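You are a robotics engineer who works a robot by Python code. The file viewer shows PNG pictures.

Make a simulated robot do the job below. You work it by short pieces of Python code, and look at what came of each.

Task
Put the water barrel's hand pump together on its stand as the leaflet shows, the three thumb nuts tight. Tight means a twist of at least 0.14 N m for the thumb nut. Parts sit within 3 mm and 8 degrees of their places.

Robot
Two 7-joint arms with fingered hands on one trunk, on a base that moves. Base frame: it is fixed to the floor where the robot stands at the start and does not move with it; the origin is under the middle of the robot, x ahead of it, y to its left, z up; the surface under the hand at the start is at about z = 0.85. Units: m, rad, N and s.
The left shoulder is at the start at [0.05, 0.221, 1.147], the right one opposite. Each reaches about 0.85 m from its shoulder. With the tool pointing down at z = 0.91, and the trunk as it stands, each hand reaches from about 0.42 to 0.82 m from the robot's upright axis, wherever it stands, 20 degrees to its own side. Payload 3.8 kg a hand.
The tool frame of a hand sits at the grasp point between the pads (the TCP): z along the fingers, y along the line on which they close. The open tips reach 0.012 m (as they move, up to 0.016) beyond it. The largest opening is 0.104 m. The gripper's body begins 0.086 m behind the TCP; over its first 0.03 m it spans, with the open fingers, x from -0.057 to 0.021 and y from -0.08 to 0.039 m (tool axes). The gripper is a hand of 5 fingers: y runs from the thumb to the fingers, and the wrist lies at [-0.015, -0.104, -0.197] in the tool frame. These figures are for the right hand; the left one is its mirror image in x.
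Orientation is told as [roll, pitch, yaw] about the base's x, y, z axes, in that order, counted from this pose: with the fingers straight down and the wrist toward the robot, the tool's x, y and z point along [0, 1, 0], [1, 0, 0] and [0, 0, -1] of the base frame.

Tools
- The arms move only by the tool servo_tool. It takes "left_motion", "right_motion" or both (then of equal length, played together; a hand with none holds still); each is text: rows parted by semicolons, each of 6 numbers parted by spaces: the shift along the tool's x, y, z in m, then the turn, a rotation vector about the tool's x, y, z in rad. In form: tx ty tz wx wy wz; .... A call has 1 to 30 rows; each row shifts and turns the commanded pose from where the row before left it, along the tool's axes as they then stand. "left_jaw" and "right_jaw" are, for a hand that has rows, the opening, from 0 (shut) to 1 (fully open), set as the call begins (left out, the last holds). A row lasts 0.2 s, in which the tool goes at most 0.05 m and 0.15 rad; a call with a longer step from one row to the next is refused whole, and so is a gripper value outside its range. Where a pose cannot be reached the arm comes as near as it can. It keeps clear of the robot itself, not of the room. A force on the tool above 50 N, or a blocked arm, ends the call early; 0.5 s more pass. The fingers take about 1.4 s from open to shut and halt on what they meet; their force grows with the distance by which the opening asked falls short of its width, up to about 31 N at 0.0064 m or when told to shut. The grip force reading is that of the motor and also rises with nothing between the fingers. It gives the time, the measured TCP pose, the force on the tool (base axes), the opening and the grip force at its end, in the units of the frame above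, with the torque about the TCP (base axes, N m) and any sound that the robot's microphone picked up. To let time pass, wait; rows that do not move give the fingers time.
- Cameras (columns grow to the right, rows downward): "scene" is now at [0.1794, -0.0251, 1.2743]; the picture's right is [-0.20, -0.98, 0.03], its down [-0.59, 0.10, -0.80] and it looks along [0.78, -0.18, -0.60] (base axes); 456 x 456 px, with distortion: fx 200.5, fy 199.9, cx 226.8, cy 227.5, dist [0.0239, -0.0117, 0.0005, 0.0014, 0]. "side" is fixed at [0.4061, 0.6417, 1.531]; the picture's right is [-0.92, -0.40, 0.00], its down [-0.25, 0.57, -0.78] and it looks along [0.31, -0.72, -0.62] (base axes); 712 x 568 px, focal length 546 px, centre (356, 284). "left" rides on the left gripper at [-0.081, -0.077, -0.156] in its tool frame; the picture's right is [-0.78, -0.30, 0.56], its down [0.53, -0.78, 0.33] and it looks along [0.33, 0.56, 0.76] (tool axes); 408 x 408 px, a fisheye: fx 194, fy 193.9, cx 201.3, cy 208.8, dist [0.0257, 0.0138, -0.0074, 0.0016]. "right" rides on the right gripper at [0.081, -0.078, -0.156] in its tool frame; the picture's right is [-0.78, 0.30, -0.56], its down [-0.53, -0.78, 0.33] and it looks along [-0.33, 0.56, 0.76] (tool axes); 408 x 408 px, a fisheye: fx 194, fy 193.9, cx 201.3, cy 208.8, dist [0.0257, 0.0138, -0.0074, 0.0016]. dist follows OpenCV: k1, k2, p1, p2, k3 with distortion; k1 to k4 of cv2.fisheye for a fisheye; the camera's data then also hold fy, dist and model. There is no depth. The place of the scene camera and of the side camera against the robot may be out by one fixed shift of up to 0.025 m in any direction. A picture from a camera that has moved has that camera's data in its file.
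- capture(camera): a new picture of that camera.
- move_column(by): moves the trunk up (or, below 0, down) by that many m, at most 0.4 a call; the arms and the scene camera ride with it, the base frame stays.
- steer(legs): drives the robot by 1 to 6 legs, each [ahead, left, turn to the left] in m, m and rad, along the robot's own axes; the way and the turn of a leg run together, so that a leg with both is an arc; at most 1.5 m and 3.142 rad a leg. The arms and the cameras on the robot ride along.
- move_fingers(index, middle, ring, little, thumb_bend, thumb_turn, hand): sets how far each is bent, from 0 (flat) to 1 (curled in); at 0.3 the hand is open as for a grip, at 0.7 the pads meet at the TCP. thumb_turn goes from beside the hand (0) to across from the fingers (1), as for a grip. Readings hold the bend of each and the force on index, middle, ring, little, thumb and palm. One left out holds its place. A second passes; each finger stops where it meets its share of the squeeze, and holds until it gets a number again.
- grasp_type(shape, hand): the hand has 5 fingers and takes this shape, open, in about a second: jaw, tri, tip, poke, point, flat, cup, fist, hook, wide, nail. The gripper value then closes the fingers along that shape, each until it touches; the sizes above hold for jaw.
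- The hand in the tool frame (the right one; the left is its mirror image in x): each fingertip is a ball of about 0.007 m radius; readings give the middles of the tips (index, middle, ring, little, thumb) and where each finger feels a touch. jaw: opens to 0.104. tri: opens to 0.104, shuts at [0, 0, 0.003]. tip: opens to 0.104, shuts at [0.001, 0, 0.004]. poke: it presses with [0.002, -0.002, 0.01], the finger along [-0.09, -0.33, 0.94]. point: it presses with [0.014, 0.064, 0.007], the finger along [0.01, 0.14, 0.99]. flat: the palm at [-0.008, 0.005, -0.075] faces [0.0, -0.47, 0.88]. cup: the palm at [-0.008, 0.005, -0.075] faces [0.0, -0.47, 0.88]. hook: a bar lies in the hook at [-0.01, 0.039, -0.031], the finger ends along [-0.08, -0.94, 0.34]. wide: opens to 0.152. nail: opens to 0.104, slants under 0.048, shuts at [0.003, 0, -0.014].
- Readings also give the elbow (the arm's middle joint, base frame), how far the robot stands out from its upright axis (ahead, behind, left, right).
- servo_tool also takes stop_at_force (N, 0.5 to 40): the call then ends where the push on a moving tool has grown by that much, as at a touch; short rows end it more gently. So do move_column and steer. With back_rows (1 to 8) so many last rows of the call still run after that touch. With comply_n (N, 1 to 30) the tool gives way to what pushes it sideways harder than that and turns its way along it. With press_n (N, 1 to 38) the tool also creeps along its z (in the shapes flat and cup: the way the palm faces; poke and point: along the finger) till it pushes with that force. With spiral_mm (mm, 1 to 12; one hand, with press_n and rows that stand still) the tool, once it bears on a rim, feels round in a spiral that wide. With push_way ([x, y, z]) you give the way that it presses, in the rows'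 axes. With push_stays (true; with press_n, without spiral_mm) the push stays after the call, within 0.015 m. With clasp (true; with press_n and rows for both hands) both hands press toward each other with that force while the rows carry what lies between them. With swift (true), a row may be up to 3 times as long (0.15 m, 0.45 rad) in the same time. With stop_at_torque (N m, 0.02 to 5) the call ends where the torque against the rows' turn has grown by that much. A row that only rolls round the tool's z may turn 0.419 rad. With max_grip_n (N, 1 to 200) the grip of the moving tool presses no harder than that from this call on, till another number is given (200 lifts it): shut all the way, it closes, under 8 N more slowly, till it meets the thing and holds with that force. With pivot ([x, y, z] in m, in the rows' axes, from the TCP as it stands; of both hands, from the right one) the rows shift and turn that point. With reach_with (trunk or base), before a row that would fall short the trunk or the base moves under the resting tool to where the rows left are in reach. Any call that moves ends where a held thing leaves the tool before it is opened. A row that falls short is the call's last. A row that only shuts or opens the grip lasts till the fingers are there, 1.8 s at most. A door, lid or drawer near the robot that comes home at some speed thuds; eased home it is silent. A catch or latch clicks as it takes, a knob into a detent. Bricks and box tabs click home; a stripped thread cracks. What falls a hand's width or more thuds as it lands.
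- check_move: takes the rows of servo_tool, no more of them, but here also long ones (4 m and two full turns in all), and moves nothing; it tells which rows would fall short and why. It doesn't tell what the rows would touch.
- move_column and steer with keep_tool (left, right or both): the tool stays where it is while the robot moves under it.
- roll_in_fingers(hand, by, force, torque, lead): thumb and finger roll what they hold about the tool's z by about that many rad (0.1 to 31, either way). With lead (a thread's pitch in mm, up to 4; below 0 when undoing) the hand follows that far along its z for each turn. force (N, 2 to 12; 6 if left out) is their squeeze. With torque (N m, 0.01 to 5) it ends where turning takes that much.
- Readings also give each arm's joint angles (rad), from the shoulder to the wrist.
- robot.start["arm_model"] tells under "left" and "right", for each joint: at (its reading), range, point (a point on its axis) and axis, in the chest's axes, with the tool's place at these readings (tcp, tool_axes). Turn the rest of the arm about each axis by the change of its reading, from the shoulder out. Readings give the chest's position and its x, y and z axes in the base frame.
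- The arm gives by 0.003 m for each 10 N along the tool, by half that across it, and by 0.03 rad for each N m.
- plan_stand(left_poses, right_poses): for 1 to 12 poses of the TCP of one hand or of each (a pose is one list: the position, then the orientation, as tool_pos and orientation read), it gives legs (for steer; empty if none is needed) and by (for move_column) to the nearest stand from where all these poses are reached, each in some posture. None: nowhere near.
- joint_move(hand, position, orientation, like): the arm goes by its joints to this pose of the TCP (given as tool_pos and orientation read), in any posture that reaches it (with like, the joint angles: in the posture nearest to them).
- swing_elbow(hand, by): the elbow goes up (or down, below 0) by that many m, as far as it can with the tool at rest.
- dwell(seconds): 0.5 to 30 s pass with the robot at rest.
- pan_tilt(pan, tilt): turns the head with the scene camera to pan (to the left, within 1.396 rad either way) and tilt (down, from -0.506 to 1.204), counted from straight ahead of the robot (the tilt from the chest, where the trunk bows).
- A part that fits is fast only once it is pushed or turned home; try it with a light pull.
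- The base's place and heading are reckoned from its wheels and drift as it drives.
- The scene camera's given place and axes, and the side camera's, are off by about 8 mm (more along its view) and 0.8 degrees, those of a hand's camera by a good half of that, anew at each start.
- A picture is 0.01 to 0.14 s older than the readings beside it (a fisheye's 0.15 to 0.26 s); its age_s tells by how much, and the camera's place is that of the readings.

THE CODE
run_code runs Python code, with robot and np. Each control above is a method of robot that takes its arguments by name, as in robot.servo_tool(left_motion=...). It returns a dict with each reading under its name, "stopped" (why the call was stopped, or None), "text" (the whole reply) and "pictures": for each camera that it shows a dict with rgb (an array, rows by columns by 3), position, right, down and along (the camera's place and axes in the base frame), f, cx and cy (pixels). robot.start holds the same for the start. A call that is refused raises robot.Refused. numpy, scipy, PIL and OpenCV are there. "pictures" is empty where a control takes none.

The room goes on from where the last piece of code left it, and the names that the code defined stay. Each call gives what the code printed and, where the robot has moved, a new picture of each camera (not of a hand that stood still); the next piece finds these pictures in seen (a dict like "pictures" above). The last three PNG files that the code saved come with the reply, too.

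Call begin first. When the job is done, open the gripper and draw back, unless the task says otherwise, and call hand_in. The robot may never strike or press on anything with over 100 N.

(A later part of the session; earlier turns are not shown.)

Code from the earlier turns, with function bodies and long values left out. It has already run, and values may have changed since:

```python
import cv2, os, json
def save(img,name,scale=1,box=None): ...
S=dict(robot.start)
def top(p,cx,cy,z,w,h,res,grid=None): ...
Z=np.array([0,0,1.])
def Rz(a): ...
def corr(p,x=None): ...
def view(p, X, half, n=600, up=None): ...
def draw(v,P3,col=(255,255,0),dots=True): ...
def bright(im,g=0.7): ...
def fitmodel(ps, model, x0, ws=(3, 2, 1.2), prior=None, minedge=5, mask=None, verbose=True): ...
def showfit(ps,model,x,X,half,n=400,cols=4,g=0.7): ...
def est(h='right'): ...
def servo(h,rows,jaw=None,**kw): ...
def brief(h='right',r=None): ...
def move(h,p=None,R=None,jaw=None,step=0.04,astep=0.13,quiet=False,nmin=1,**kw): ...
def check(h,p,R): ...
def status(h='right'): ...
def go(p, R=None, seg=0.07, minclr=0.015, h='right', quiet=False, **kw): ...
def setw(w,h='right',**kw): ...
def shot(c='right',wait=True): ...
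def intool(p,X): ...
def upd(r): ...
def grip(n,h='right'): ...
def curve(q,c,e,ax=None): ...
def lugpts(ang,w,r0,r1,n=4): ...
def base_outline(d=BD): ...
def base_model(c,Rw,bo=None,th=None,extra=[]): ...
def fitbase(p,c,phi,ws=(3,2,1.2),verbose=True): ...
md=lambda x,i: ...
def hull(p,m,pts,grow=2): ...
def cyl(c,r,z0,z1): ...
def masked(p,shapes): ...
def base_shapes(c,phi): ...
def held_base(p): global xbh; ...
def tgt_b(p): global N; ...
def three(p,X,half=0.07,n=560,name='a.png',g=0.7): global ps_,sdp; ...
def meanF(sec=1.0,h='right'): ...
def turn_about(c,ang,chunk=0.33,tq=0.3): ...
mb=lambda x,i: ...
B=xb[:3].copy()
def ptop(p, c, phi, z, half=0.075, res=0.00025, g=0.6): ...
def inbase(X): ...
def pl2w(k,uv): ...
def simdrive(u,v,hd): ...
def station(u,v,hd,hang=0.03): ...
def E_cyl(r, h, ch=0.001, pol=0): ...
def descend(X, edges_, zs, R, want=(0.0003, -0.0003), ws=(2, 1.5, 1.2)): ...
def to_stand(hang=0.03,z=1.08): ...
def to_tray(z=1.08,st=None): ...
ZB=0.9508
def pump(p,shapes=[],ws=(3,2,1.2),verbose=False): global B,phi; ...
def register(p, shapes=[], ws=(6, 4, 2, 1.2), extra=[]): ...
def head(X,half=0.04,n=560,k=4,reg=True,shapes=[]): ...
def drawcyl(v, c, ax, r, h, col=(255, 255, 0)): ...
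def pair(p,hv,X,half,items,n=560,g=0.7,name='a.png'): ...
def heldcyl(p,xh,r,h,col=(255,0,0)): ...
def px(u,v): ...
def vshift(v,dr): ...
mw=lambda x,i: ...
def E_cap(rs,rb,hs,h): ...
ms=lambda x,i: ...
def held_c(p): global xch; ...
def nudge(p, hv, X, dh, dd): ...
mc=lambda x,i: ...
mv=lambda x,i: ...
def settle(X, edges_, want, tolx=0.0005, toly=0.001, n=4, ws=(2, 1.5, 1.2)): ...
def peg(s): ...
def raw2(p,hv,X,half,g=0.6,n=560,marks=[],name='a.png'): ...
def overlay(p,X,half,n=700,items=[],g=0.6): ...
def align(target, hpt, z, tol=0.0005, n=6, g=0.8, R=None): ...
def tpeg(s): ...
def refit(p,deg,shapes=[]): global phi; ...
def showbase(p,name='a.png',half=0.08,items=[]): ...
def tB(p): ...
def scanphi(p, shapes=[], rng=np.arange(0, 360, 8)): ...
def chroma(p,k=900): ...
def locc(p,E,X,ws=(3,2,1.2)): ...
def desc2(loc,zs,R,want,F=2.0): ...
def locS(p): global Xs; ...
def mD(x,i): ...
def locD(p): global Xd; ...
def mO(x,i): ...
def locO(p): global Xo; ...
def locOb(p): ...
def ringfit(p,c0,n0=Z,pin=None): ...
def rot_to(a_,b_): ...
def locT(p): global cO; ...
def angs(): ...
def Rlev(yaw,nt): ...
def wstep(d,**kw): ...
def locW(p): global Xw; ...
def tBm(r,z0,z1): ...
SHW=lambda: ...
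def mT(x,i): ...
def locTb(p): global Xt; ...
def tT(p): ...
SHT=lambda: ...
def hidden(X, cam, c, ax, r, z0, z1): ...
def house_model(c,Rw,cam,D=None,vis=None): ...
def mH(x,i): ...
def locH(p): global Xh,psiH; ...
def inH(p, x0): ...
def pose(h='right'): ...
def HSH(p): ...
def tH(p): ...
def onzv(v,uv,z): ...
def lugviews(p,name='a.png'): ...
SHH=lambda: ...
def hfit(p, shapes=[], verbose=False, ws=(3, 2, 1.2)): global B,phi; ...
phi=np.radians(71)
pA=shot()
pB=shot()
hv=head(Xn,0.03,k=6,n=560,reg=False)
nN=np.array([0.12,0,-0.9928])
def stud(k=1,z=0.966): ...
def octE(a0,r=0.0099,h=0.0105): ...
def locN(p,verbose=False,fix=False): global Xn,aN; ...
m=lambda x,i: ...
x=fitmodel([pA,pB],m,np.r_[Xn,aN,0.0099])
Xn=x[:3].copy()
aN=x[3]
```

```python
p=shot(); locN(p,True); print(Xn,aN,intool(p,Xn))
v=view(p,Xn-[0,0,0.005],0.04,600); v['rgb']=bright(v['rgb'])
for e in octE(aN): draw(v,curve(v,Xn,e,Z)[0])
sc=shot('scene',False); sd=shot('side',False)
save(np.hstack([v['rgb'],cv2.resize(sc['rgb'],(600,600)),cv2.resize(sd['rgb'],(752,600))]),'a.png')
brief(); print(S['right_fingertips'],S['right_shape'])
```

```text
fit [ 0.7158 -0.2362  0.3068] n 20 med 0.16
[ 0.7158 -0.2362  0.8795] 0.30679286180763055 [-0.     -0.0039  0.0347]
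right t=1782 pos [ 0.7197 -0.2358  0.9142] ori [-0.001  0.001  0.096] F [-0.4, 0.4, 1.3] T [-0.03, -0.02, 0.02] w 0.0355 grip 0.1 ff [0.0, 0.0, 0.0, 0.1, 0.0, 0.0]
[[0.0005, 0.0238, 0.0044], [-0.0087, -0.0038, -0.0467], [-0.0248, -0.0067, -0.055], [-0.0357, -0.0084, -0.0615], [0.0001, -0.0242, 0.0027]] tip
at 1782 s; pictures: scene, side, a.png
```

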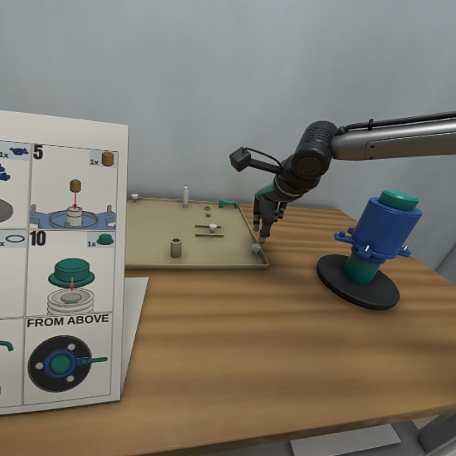

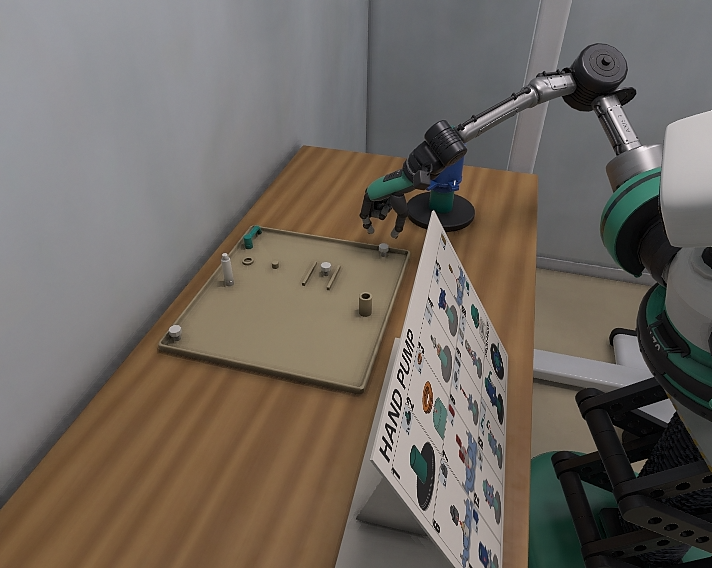

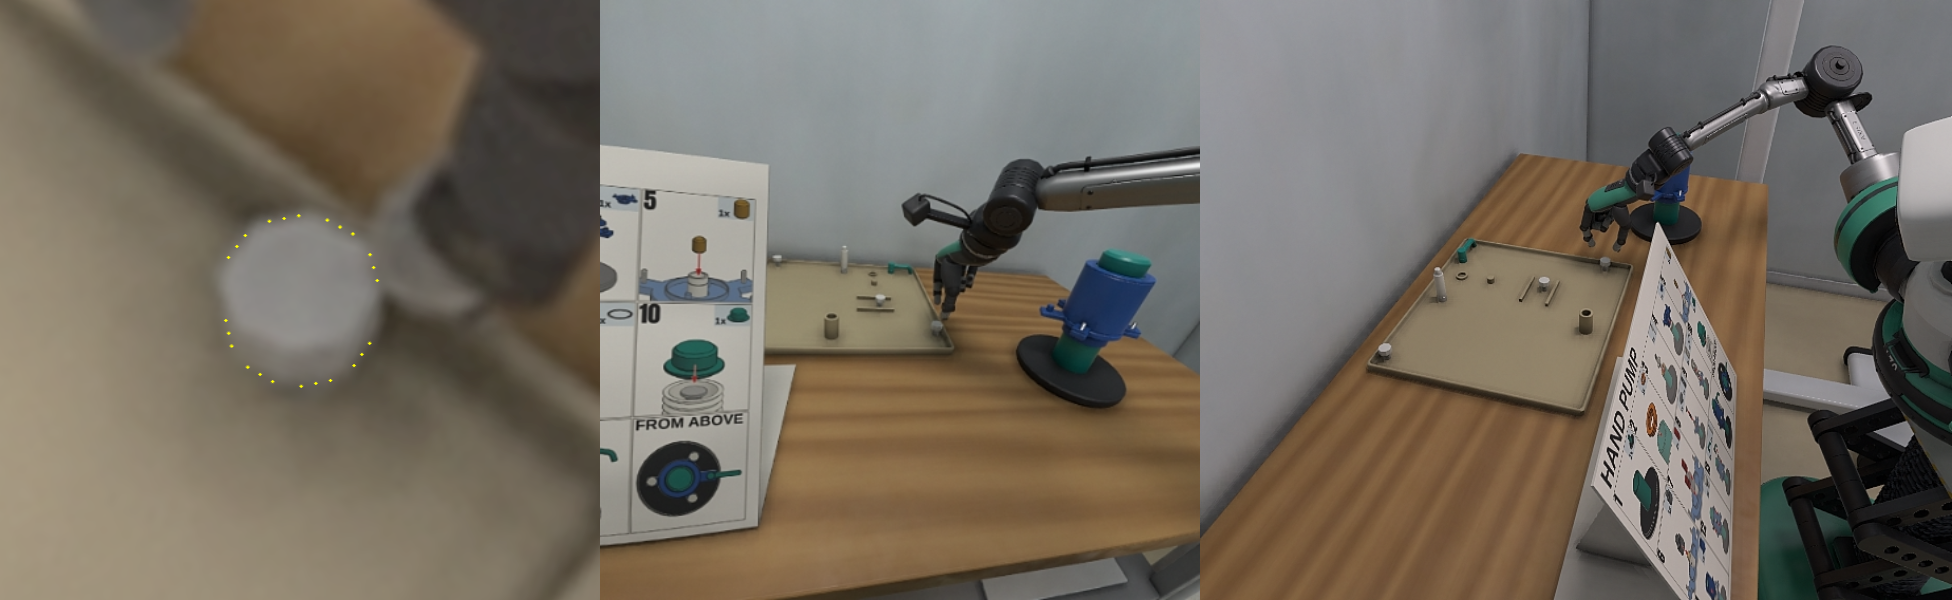

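```python
aN=0.29
RN=Rlev(aN,nN)
wantN=np.array([0.001,-0.0013,0.0035])   # tool point that shall sit at the head's mid height
def tcp_for(X,R,dz=-0.0048): return np.r_[X[:2],X[2]+dz]-R@wantN
t=tcp_for(Xn,RN); print(t)
go(t+[0,0,0.03],RN)
for z in (0.018,0.009):
    p=shot(); locN(p,True,fix=True); t=tcp_for(Xn,RN); print(t,p['tcp'])
    move('right',t+[0,0,z],RN,step=0.005,quiet=True,stop_at_force=2)
p=shot(); locN(p,True,fix=True); t=tcp_for(Xn,RN); print(t,p['tcp'])
v=view(p,Xn-[0,0,0.005],0.04,600); v['rgb']=bright(v['rgb'])
for e in octE(aN): draw(v,curve(v,Xn,e,Z)[0])
save(v,'a.png'); brief()
```

```text
[ 0.7175 -0.2372  0.8781]
at [ 0.7166 -0.2373  0.9084] [ 0.119 -0.002  0.292] clr ('core', 12, 0.054) q [0.033, 2.044, 0.325, 1.946, 1.637, -0.845, 0.805]
fit [ 0.7157 -0.2366  0.2904] n 20 med 0.08
[ 0.7173 -0.2376  0.8781] [ 0.7166 -0.2373  0.9085]
fit [ 0.7164 -0.2361  0.2905] n 23 med 0.09
[ 0.718  -0.2371  0.8781] [ 0.7177 -0.2373  0.8961]
fit [ 0.7161 -0.2364  0.2904] n 24 med 0.15
[ 0.7178 -0.2374  0.8781] [ 0.718  -0.237   0.8871]
right t=1786 pos [ 0.718  -0.237   0.8871] ori [ 0.12  -0.001  0.291] F [0.5, 0.0, -0.1] T [0.01, 0.01, -0.03] w 0.0355 grip 0.1 ff [0.0, 0.0, 0.0, 0.1, 0.0, 0.1]
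at 1786 s; pictures: scene, right, side, a.png
```

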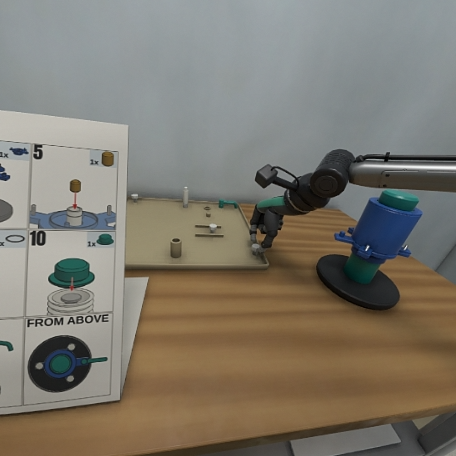

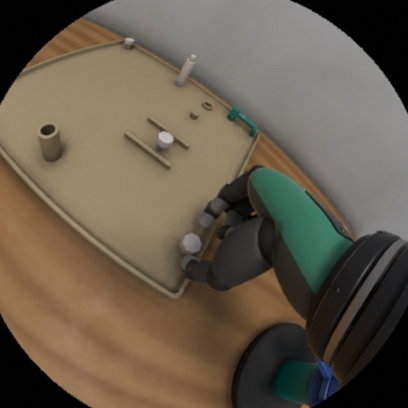

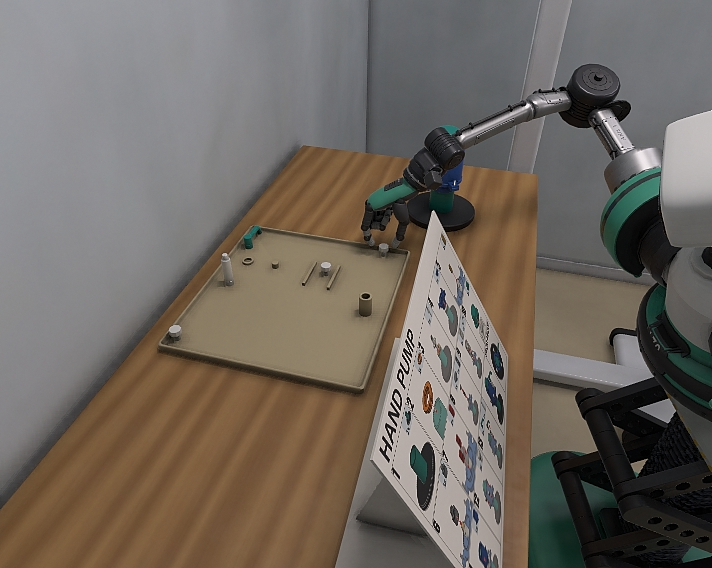

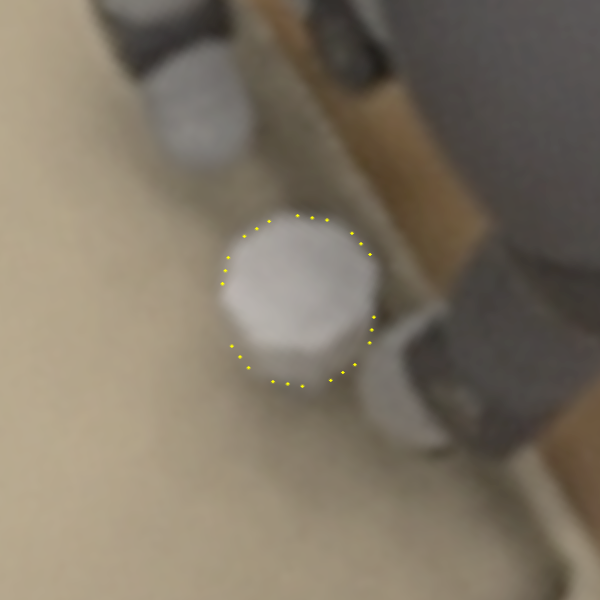

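```python
move('right',t,RN,step=0.003,stop_at_force=2)
p=shot(); locN(p,True,fix=True); print('nut in tool',intool(p,Xn-[0,0,0.0048]))
setw(0.026); upd(robot.dwell(seconds=0.5)); print(S['right_fingertips'][0],S['right_fingertips'][4],S['right_finger forces'])
p=shot(); locN(p,True,fix=True); print('nut in tool',intool(p,Xn-[0,0,0.0048]))
v=view(p,Xn-[0,0,0.005],0.04,600); v['rgb']=bright(v['rgb'])
for e in octE(aN): draw(v,curve(v,Xn,e,Z)[0])
sd=shot('side',False)
save(np.hstack([v['rgb'],bright(view(sd,Xn,0.05,600)['rgb'])]),'a.png'); brief()
```

```text
right t=1787 pos [ 0.7178 -0.2376  0.8784] ori [ 0.12  -0.     0.288] F [0.1, 0.7, -0.3] T [0.0, -0.01, -0.03] w 0.0355 grip 0.1 ff [0.0, 0.0, 0.0, 0.0, 0.0, 0.0]
fit [ 0.7153 -0.2359  0.2911] n 24 med 0.06
nut in tool [ 0.002 -0.002  0.004]
[0.0011, 0.0194, 0.0034] [-0.0001, -0.0211, 0.0033] [0.1, 0.0, 0.0, 0.0, 0.0, 0.1]
fit [ 0.7157 -0.2357  0.2905] n 22 med 0.13
nut in tool [ 0.0022 -0.0016  0.004 ]
right t=1790 pos [ 0.718  -0.2378  0.8784] ori [ 0.12  -0.     0.287] F [0.6, 0.4, 0.8] T [0.0, -0.02, 0.0] w 0.0264 grip 0.1 ff [0.0, 0.1, 0.0, 0.0, 0.1, 0.1]
at 1790 s; pictures: scene, right, side, a.png
```

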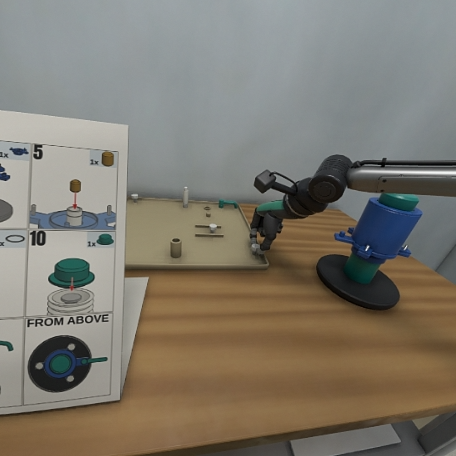

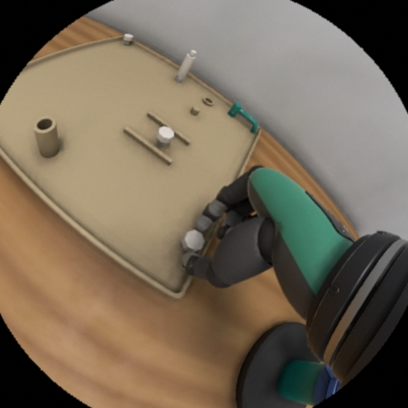

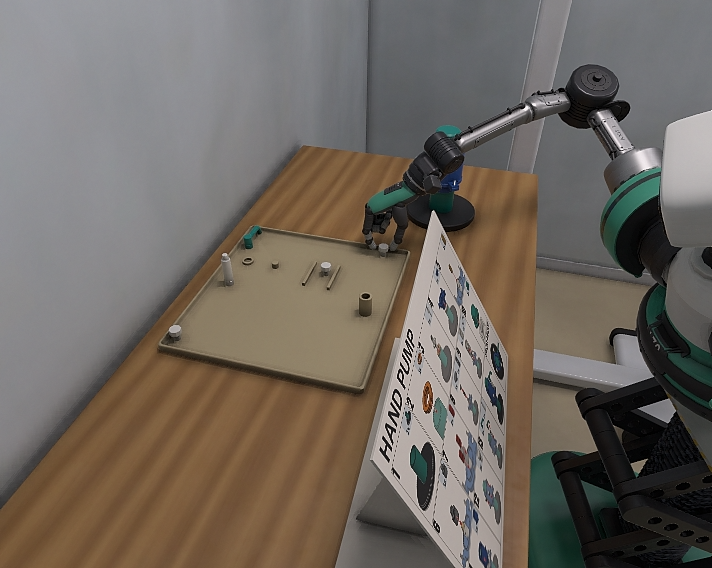

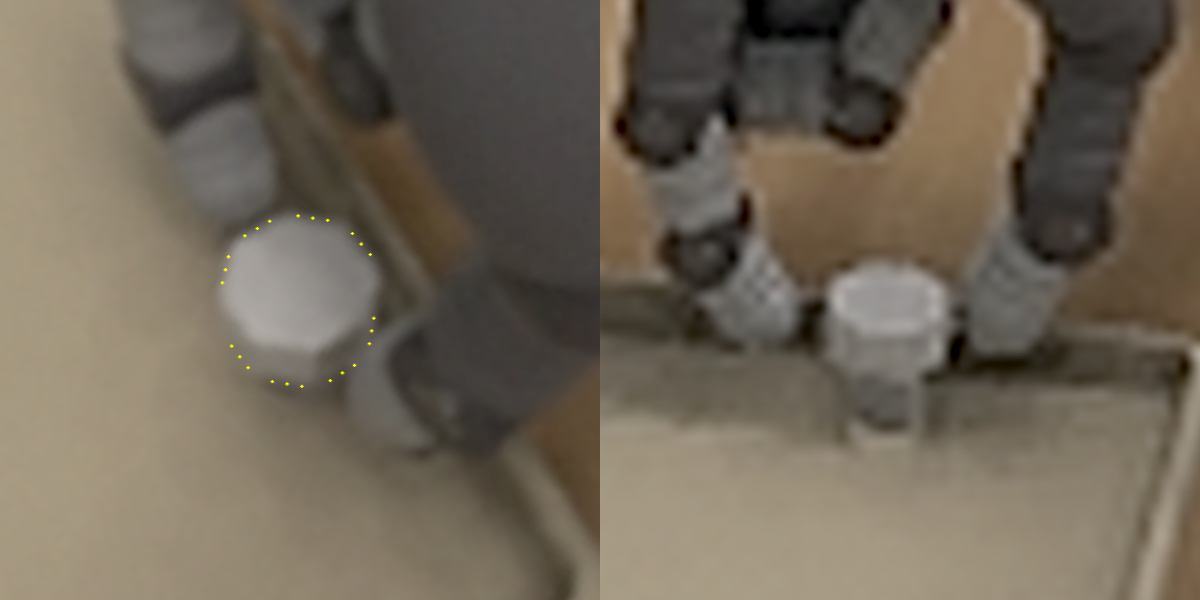

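```python
servo('right',[[0.0006,-0.0002,0.0003,0,0,0],[0.0006,-0.0002,0.0003,0,0,0],[0]*6],stop_at_force=2); brief()
p=shot(); locN(p,True,fix=True); print('nut in tool',intool(p,Xn-[0,0,0.0048]))
grip(5); print(angs())
p=shot()
v=view(p,Xn-[0,0,0.005],0.04,600); v['rgb']=bright(v['rgb'])
for e in octE(aN): draw(v,curve(v,Xn,e,Z)[0])
sd=shot('side',False)
save(np.hstack([v['rgb'],bright(view(sd,Xn,0.05,600)['rgb'])]),'a.png'); brief()
```

```text
right t=1791 pos [ 0.7173 -0.2368  0.878 ] ori [ 0.12  -0.     0.286] F [-0.4, -0.6, 0.7] T [-0.03, 0.03, 0.0] w 0.0264 grip 0.0 ff [0.0, 0.0, 0.0, 0.0, 0.1, 0.0]
fit [ 0.7162 -0.236   0.29  ] n 22 med 0.07
nut in tool [ 0.0008 -0.0009  0.0037]
grip w 0.0140 [5.1, 0.0, 0.1, 0.0, 5.1, 0.1] F [-1.1, 0.2, -0.1] touch [[0.0009, 0.0096, 0.0043], None, None, None, [0.0005, -0.0111, 0.0034]] tips [[-0.0003, 0.0143, 0.005], [-0.0076, -0.0031, -0.0554], [0.0003, -0.0164, 0.0033]]
[-0.7, None, 0.1]
right t=1794 pos [ 0.7174 -0.2369  0.8783] ori [ 0.119 -0.001  0.285] F [-0.2, 0.3, -0.6] T [-0.02, -0.01, -0.01] w 0.0140 grip 5.2 ff [5.1, 0.1, 0.0, 0.0, 4.9, 0.0]
at 1794 s; pictures: scene, right, side, a.png
```

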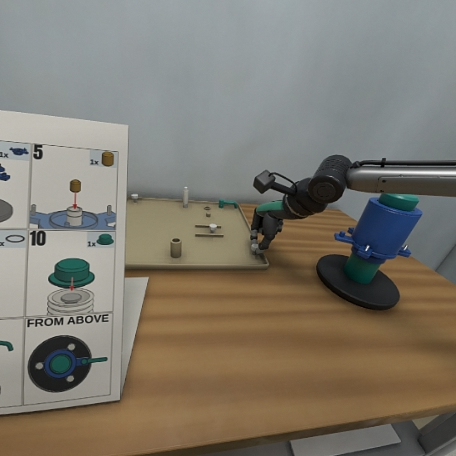

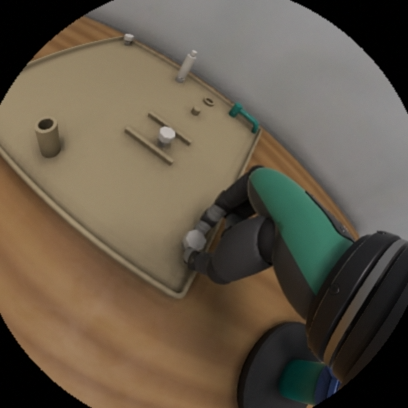

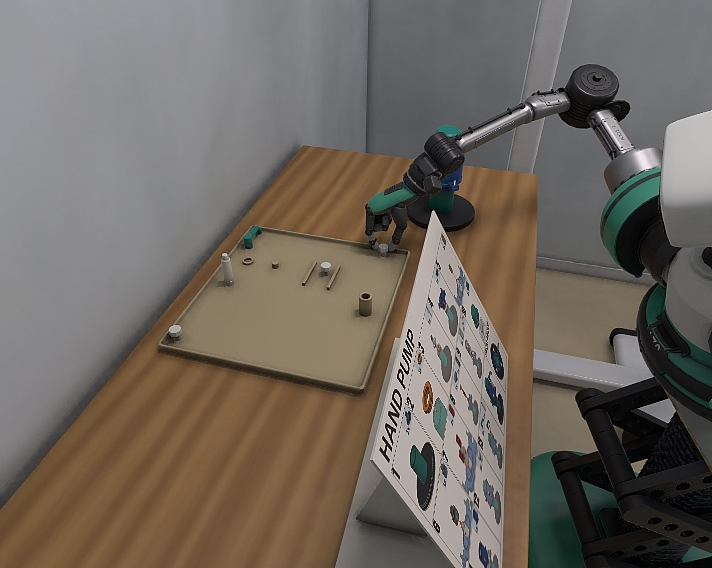

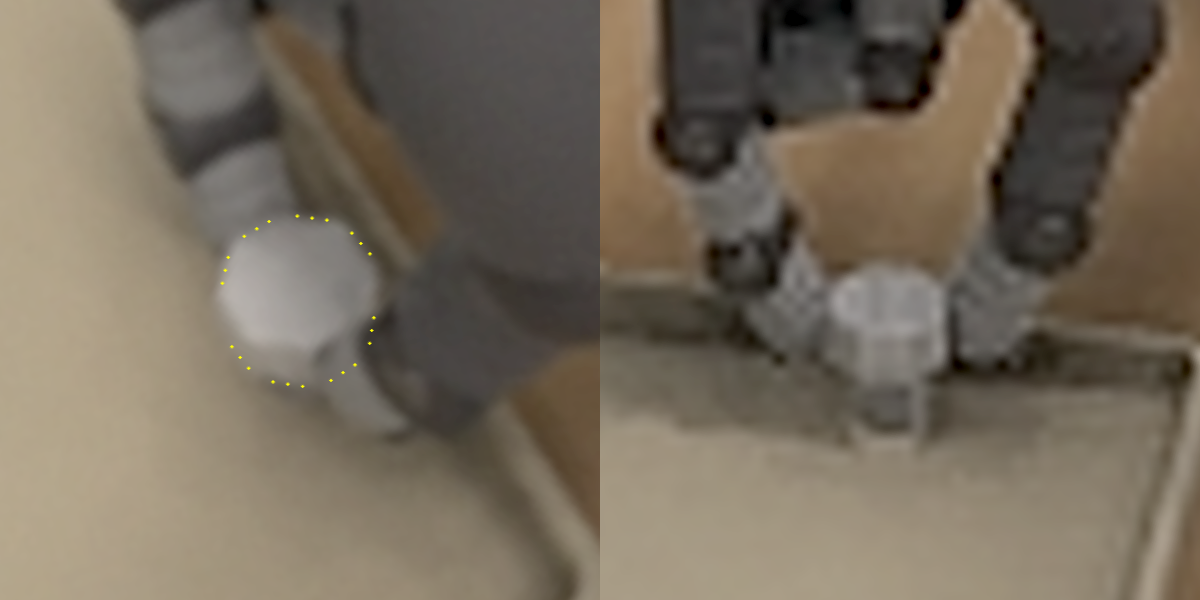

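```python
p0N=p; cN=intool(p,Xn); upN=p['R'].T@Z; print(cN,upN)
grip(7)
wstep([[0,0,0.004]]*3+[[0,0,0.008]]*4)
upd(robot.dwell(seconds=0.5)); brief(); print(S.get('right_touch'))
p=shot(); Xh=p['tcp']+p['R']@cN
v=view(p,Xh-[0,0,0.005],0.04,600); v['rgb']=bright(v['rgb'])
for e in octE(aN): draw(v,curve(v,Xh,e,Z)[0])
sd=shot('side',False); sc=shot('scene',False)
save(np.hstack([v['rgb'],bright(view(sd,Xh,0.05,600)['rgb']),bright(view(sc,Xh,0.05,600)['rgb'])]),'a.png')
```

```text
[ 0.0014 -0.0009 -0.0011] [ 0.1188  0.0005 -0.9929]
grip w 0.0134 [6.9, 0.0, 0.1, 0.0, 6.7, 0.1] F [-0.5, 0.0, 0.8] touch [[0.0017, 0.0086, 0.0048], None, None, None, [0.0005, -0.0111, 0.0031]] tips [[0.0008, 0.0149, 0.005], [-0.0082, -0.0038, -0.0583], [0.0007, -0.0156, 0.0024]]
right t=1797 pos [ 0.718  -0.2365  0.923 ] ori [ 0.119 -0.001  0.284] F [0.2, -0.2, 0.7] T [0.04, 0.0, 0.01] w 0.0134 grip 7.0 ff [6.9, 0.0, 0.0, 0.0, 6.8, 0.0]
[[0.0009, 0.009, 0.005], None, None, None, [0.0008, -0.0109, 0.0027]]
at 1798 s; pictures: scene, right, side, a.png
```

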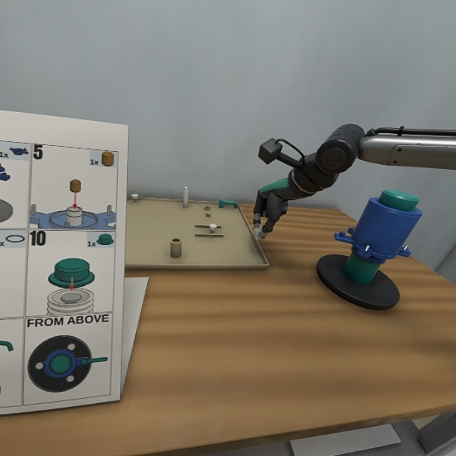

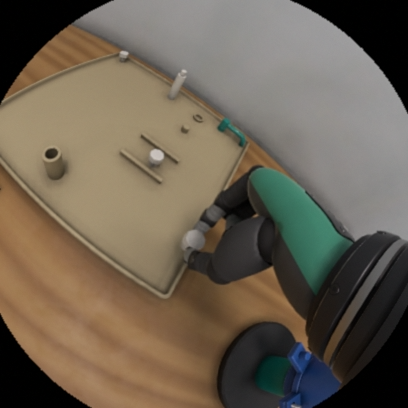

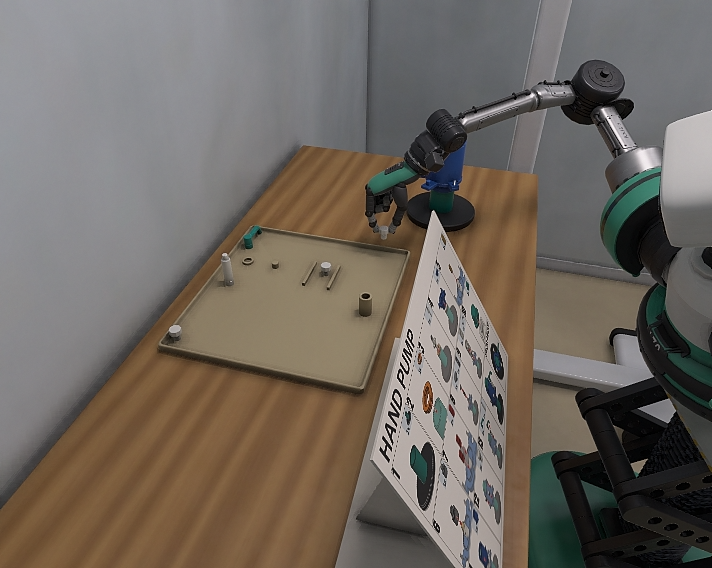

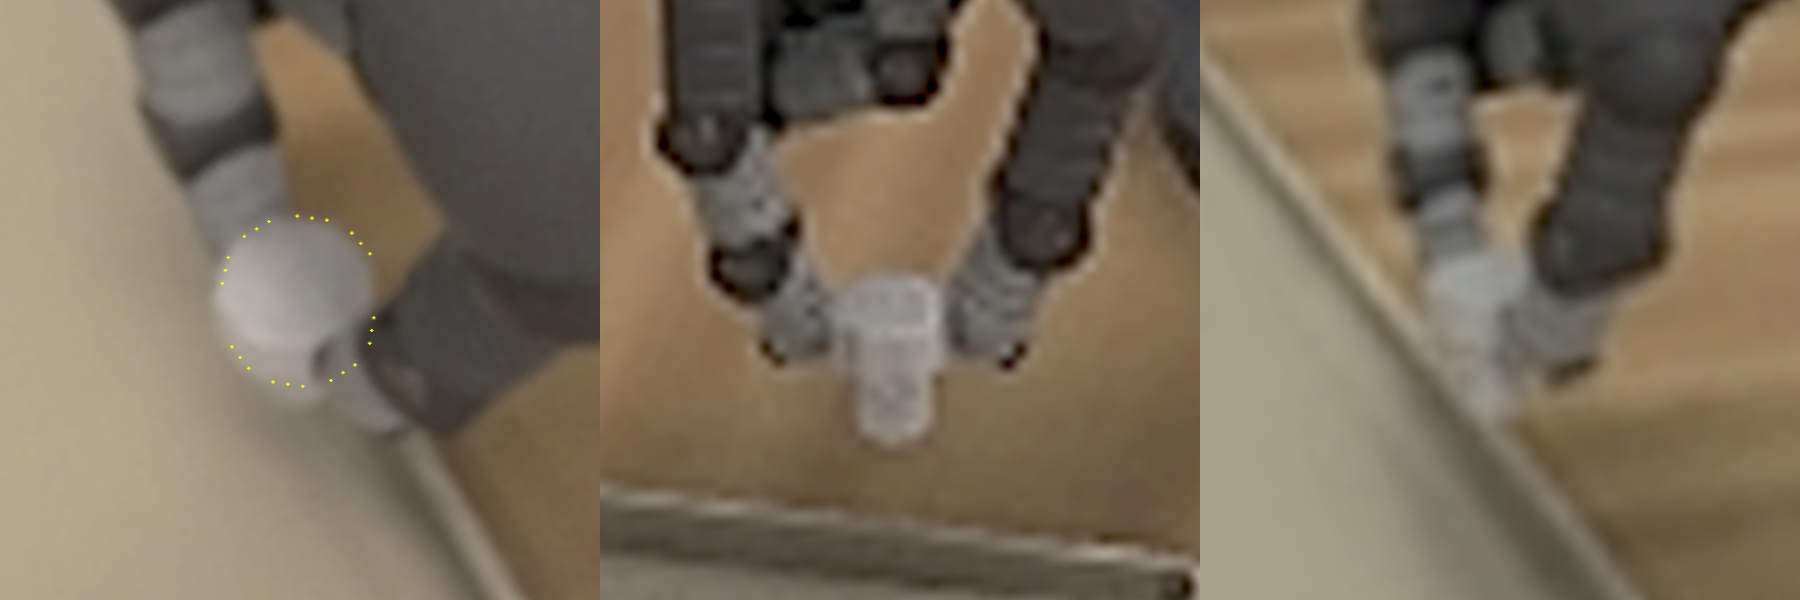

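```python
a=view(p0N,p0N['tcp']+p0N['R']@cN-[0,0,0.008],0.02,600); b=view(p,Xh-[0,0,0.008],0.02,600)
def stretch(im):
    im=im.astype(float); lo,hi=np.percentile(im,(2,99.5)); return np.clip((im-lo)/(hi-lo)*255,0,255).astype(np.uint8)
for w,X_ in((a,p0N['tcp']+p0N['R']@cN),(b,Xh)):
    w['rgb']=stretch(w['rgb']); drawcyl(w,X_-[0,0,0.0105],Z,0.006,0.012); 
    for e in octE(aN): draw(w,curve(w,X_,e,Z)[0],(255,0,0))
save(np.hstack([a['rgb'],b['rgb']]),'a.png')
```

```text
at 1798 s; pictures: a.png
```

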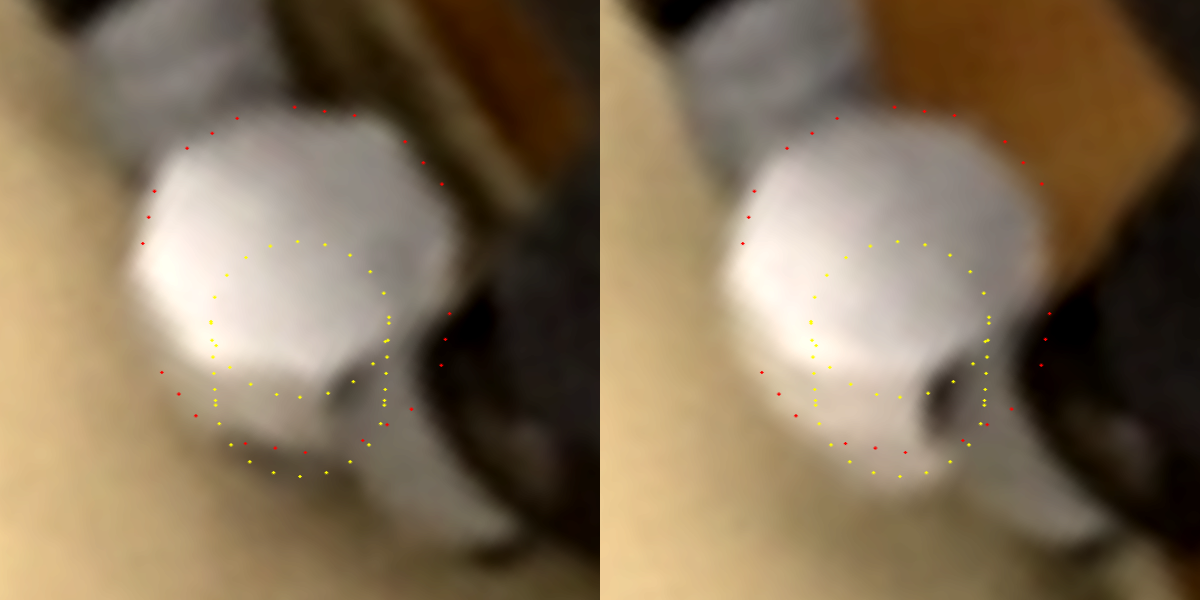

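```python
cN=cN+np.array([0.0005,0.0001,0.0005]); botN=cN-upN*0.0225; print(cN,botN)
pp,RR=est()
go([pp[0]-0.01,pp[1],1.02],RR); go([pp[0]-0.03,pp[1]-0.02,1.125],RR); status()
yawS=phi-np.pi/2; RS=Rlev(yawS,upN); outS=Rz(phi+np.pi)@np.array([1.,0,0])
T1=np.r_[(stud(1)+outS*0.02)[:2],1.125]; print(T1,yawS)
print(check('right',T1,RS))
```

```text
[ 0.0019 -0.0008 -0.0006] [-0.0008 -0.0008  0.0218]
at [ 0.7076 -0.2358  1.0187] [0.122 0.006 0.284] clr ('core', 16, 0.09) q [0.124, 2.122, 0.476, 1.813, 1.871, -1.07, 0.684]
at [ 0.6874 -0.2554  1.1247] [ 0.118 -0.002  0.284] clr ('core', 16, 0.152) q [0.208, 2.197, 0.592, 1.62, 2.028, -1.292, 0.559]
right q [0.208, 2.197, 0.592, 1.62, 2.028, -1.292, 0.559] elbow uv [ 0.29  -0.574] z 1.194 clr ('table', 0, 0.193) chest z 1.025
[ 0.6371 -0.5202  1.125 ] -0.32384617441992014
every row is in reach
at 1801 s; pictures: scene, right, side
```

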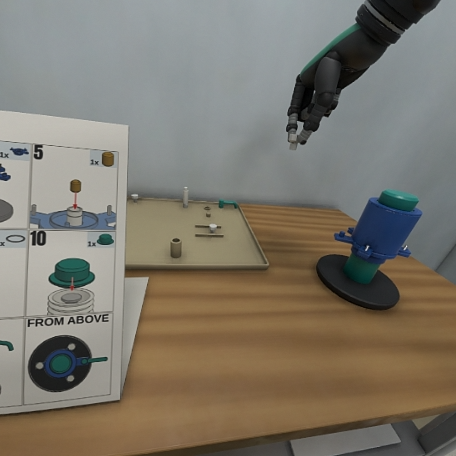

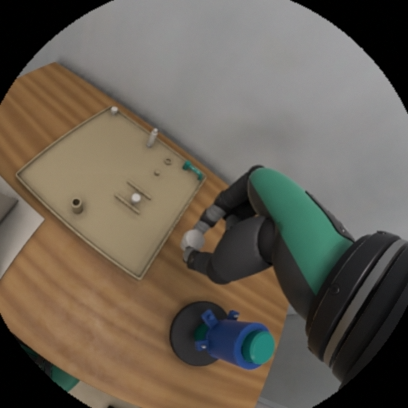

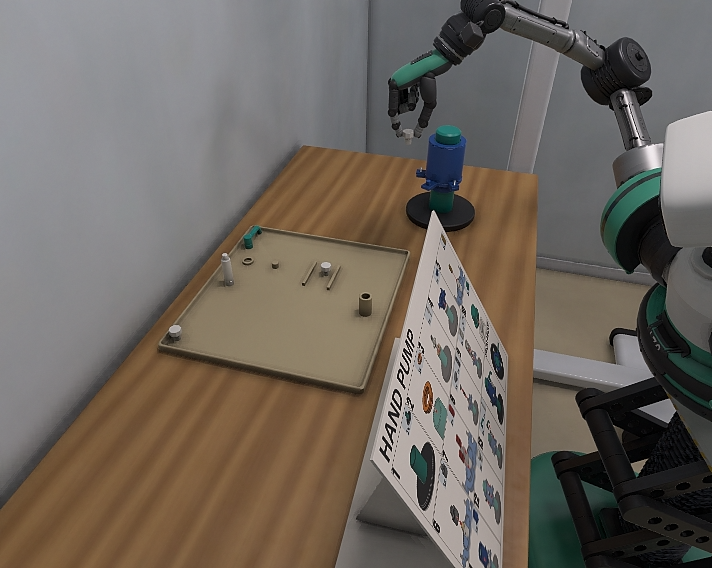

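```python
go(T1,RS); p=shot(); m,x=hfit(p,verbose=True); print(B,np.degrees(phi))
im1=showfit([p],m,x,np.r_[B[:2],1.0],0.09,600)
move('right',np.r_[T1[:2],1.07],RS,step=0.01,stop_at_force=2); status()
p=shot(); m,x=hfit(p,verbose=True); print(B,np.degrees(phi))
im2=showfit([p],m,x,np.r_[B[:2],1.0],0.09,600)
save(np.hstack([im1,im2]),'a.png'); print(S.get('right_touch'))
```

```text
at [ 0.6363 -0.5181  1.1234] [ 0.117  0.003 -0.325] clr ('pole', 6, 0.153) q [1.215, 1.899, -0.136, 1.684, 1.564, -1.749, 0.681]
fit [ 0.6592 -0.4547  1.2199] n 49 med 0.16
[ 0.6592 -0.4547  0.9508] 69.89641870000668
right t=1809 pos [ 0.6365 -0.5203  1.0702] ori [ 0.115  0.003 -0.325] F [1.0, -0.2, -0.3] T [-0.01, 0.0, -0.02] w 0.0146 grip 7.1 ff [6.6, 0.0, 0.0, 0.0, 6.6, 0.0]
right q [1.47, 1.988, -0.522, 1.833, 1.59, -1.593, 0.71] elbow uv [ 0.176 -0.651] z 1.078 clr ('core', 16, 0.133) chest z 1.024
fit [ 0.6598 -0.4537  1.2237] n 46 med 0.15
[ 0.6598 -0.4537  0.9508] 70.11151544578294
[[0.0014, 0.0072, 0.0044], None, None, None, [0.0015, -0.0114, 0.0026]]
at 1809 s; pictures: scene, right, side, a.png
```

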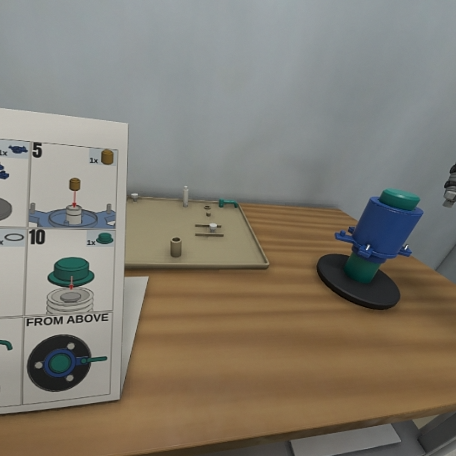

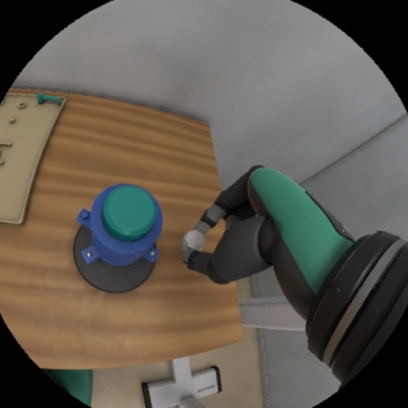

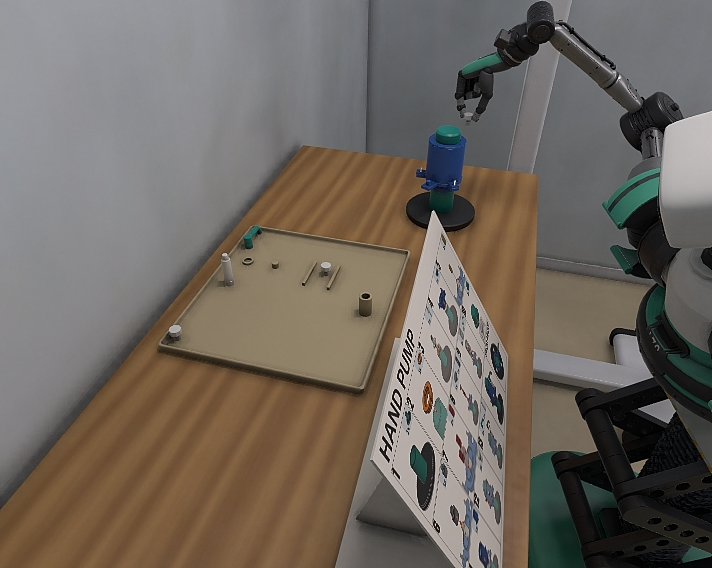

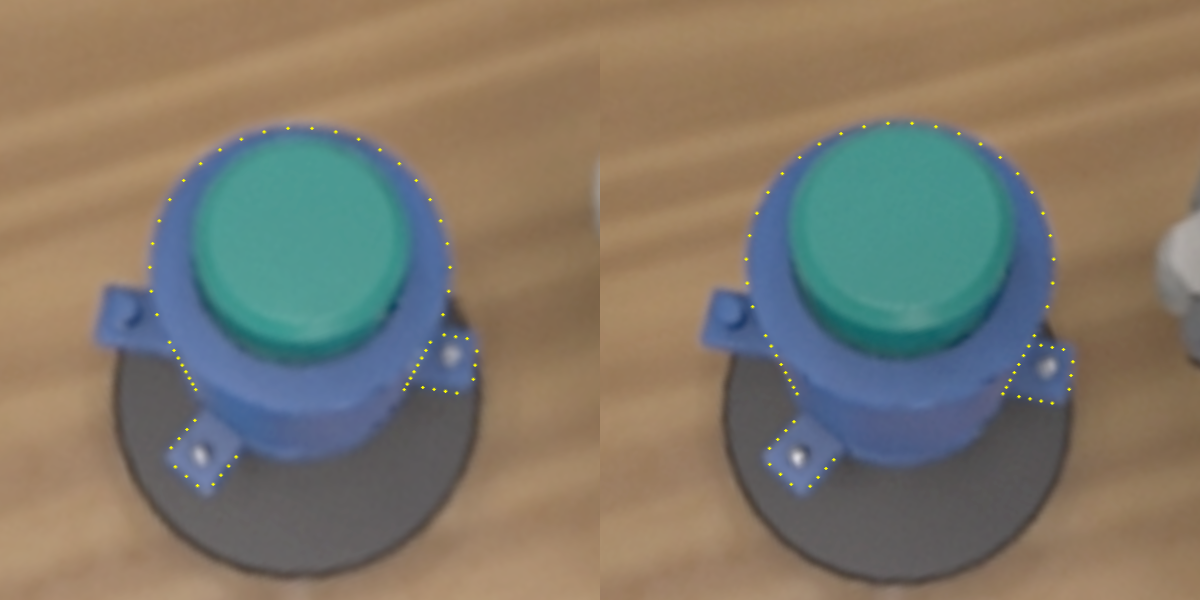

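```python
PS=[p]
for z in (1.035,1.003):
    move('right',np.r_[T1[:2],z],RS,step=0.008,stop_at_force=2)
    p=shot(); m,x=hfit(p,verbose=True); PS.append(p); print(stud(1))
status()
ims=[]
for q in PS:
    w=view(q,stud(1),0.02,500); w['rgb']=bright(w['rgb']); drawcyl(w,stud(1),Z,0.0025,0.012); ims.append(w['rgb'])
save(np.hstack(ims),'a.png')
hv=head(stud(1)+[0,0,0.012],0.04,700,k=3,reg=False)
nb=p['tcp']+p['R']@botN
drawcyl(hv,stud(1),Z,0.0025,0.012); drawcyl(hv,nb+[0,0,0.012],Z,0.006,0.012,(255,0,0)); 
save(bright(hv['rgb']),'b.png')
```

```text
right t=1811 pos [ 0.638  -0.52    1.0356] ori [ 0.124 -0.001 -0.324] F [-0.8, -0.3, -0.6] T [-0.01, 0.01, 0.01] w 0.0143 grip 6.7 ff [7.3, 0.0, 0.0, 0.0, 7.1, 0.0]
fit [ 0.6582 -0.4548  1.2297] n 47 med 0.13
[ 0.6411 -0.503   0.966 ]
right t=1813 pos [ 0.6367 -0.5198  1.0024] ori [ 0.118 -0.001 -0.325] F [0.5, -0.2, -0.3] T [0.03, 0.0, -0.01] w 0.0149 grip 6.7 ff [6.6, 0.0, 0.0, 0.0, 6.4, 0.0]
fit [ 0.6585 -0.4543  1.2418] n 44 med 0.26
[ 0.642  -0.5028  0.966 ]
right q [1.56, 2.119, -0.812, 1.995, 1.585, -1.365, 0.756] elbow uv [ 0.139 -0.648] z 1.074 clr ('core', 16, 0.076) chest z 1.024
at 1818 s; pictures: scene, right, side, a.png, b.png
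```

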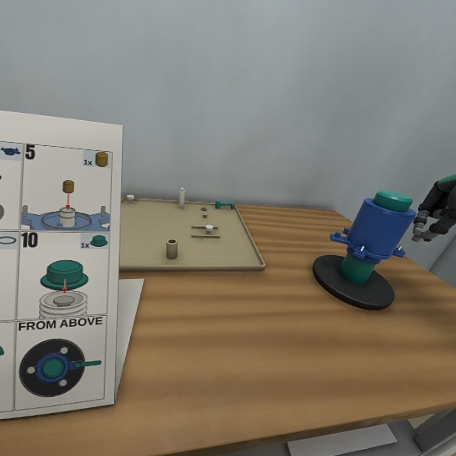

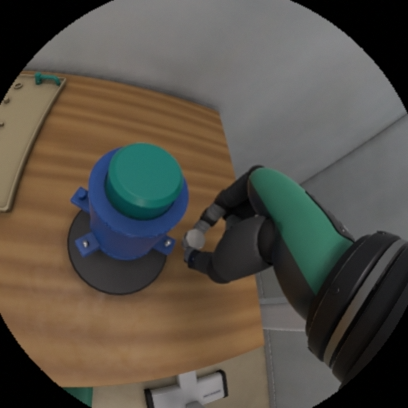

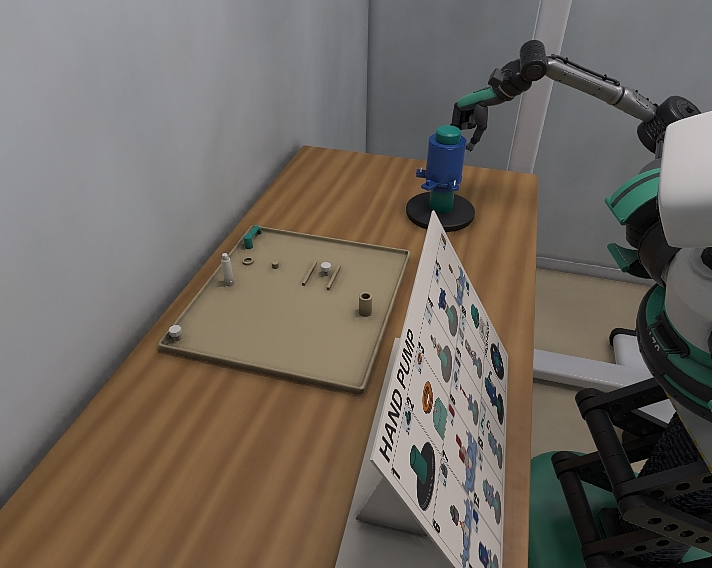

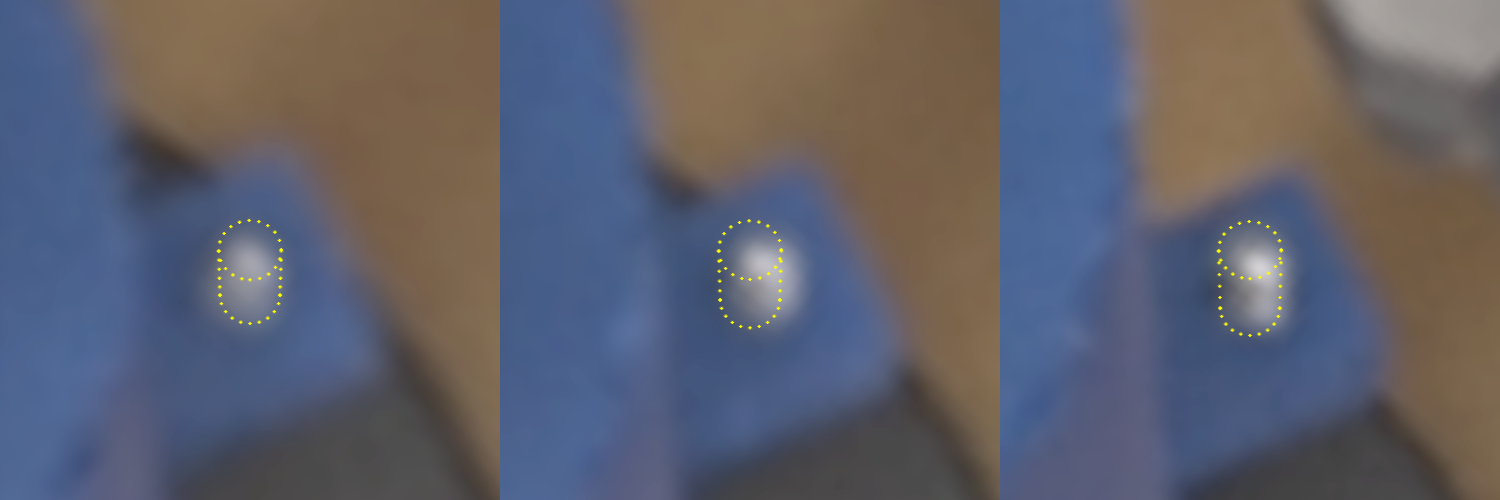

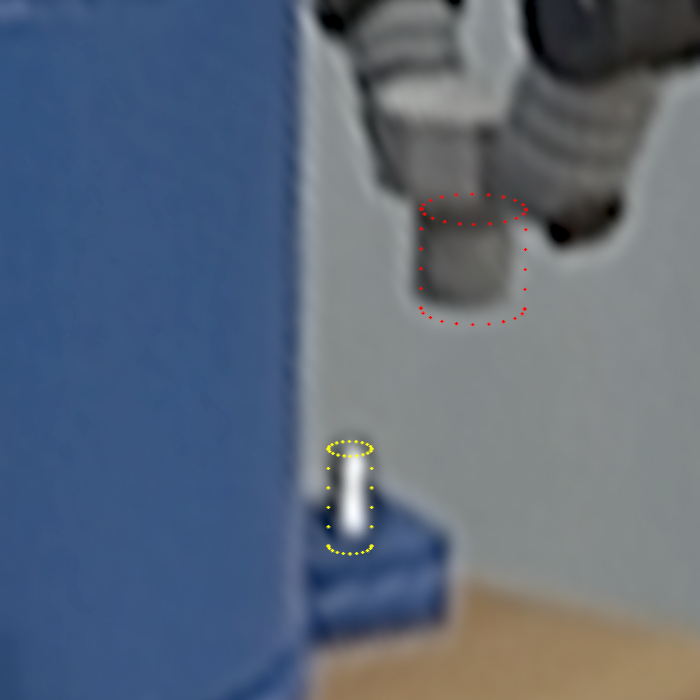

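```python
def studpx(q,X,show=None):
    w=view(q,X-[0,0,0.004],0.008,160); im=w['rgb'].astype(float); s=np.clip(im[...,0]-np.median(im[...,0])-15,0,None)*(im[...,2]>im[...,0]-8)
    yy,xx=np.mgrid[:160,:160]; s=s*(((xx-80)/45.)**2+((yy-80)/60.)**2<1); s=np.minimum(s,0.6*s.max())
    u,v_=(s*xx).sum()/s.sum(),(s*yy).sum()/s.sum(); return np.r_[onzv(w,(u,v_),X[2]-0.004)[:2],X[2]]
for q in PS: print(studpx(q,stud(1)))
St=studpx(p,stud(1))
def over(St,out,zb,R): return np.r_[St[:2]+outS[:2]*out,zb]-R@botN
move('right',over(St,0.008,0.973,RS),RS,step=0.003,stop_at_force=1.5)
p=shot(); m,x=hfit(p,verbose=True); print(stud(1),studpx(p,stud(1)))
nb=p['tcp']+p['R']@botN; print('nut bottom',nb)
w=view(p,stud(1)+[0,0,0.01],0.03,700); w['rgb']=bright(w['rgb']); drawcyl(w,stud(1),Z,0.0025,0.012); drawcyl(w,nb+[0,0,0.012],Z,0.006,0.012,(255,0,0))
for e in octE(yawS): draw(w,curve(w,p['tcp']+p['R']@cN,e,Z)[0],(255,0,0))
hv=head(stud(1)+[0,0,0.012],0.03,700,k=4,reg=False)
drawcyl(hv,stud(1),Z,0.0025,0.012); drawcyl(hv,nb+[0,0,0.012],Z,0.006,0.012,(255,0,0)); 
save(np.hstack([w['rgb'],bright(hv['rgb'])]),'b.png'); print(w['right'],hv['right'])
```

```text
[ 0.6413 -0.502   0.966 ]
[ 0.6403 -0.5034  0.966 ]
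[ 0.6408 -0.5029  0.966 ]
right t=1819 pos [ 0.6386 -0.5126  0.9948] ori [ 0.118 -0.001 -0.324] F [-0.7, 0.1, -0.5] T [-0.02, 0.0, -0.04] w 0.0148 grip 7.1 ff [7.1, 0.0, 0.1, 0.1, 7.1, 0.0]
fit [ 0.6585 -0.4539  1.2269] n 44 med 0.20
[ 0.6413 -0.5021  0.966 ] [ 0.6397 -0.502   0.966 ]
nut bottom [ 0.6386 -0.5112  0.9731]
[-0.7518 -0.6594  0.    ] [-0.7497 -0.6618  0.    ]
at 1826 s; pictures: scene, right, side, b.png
```

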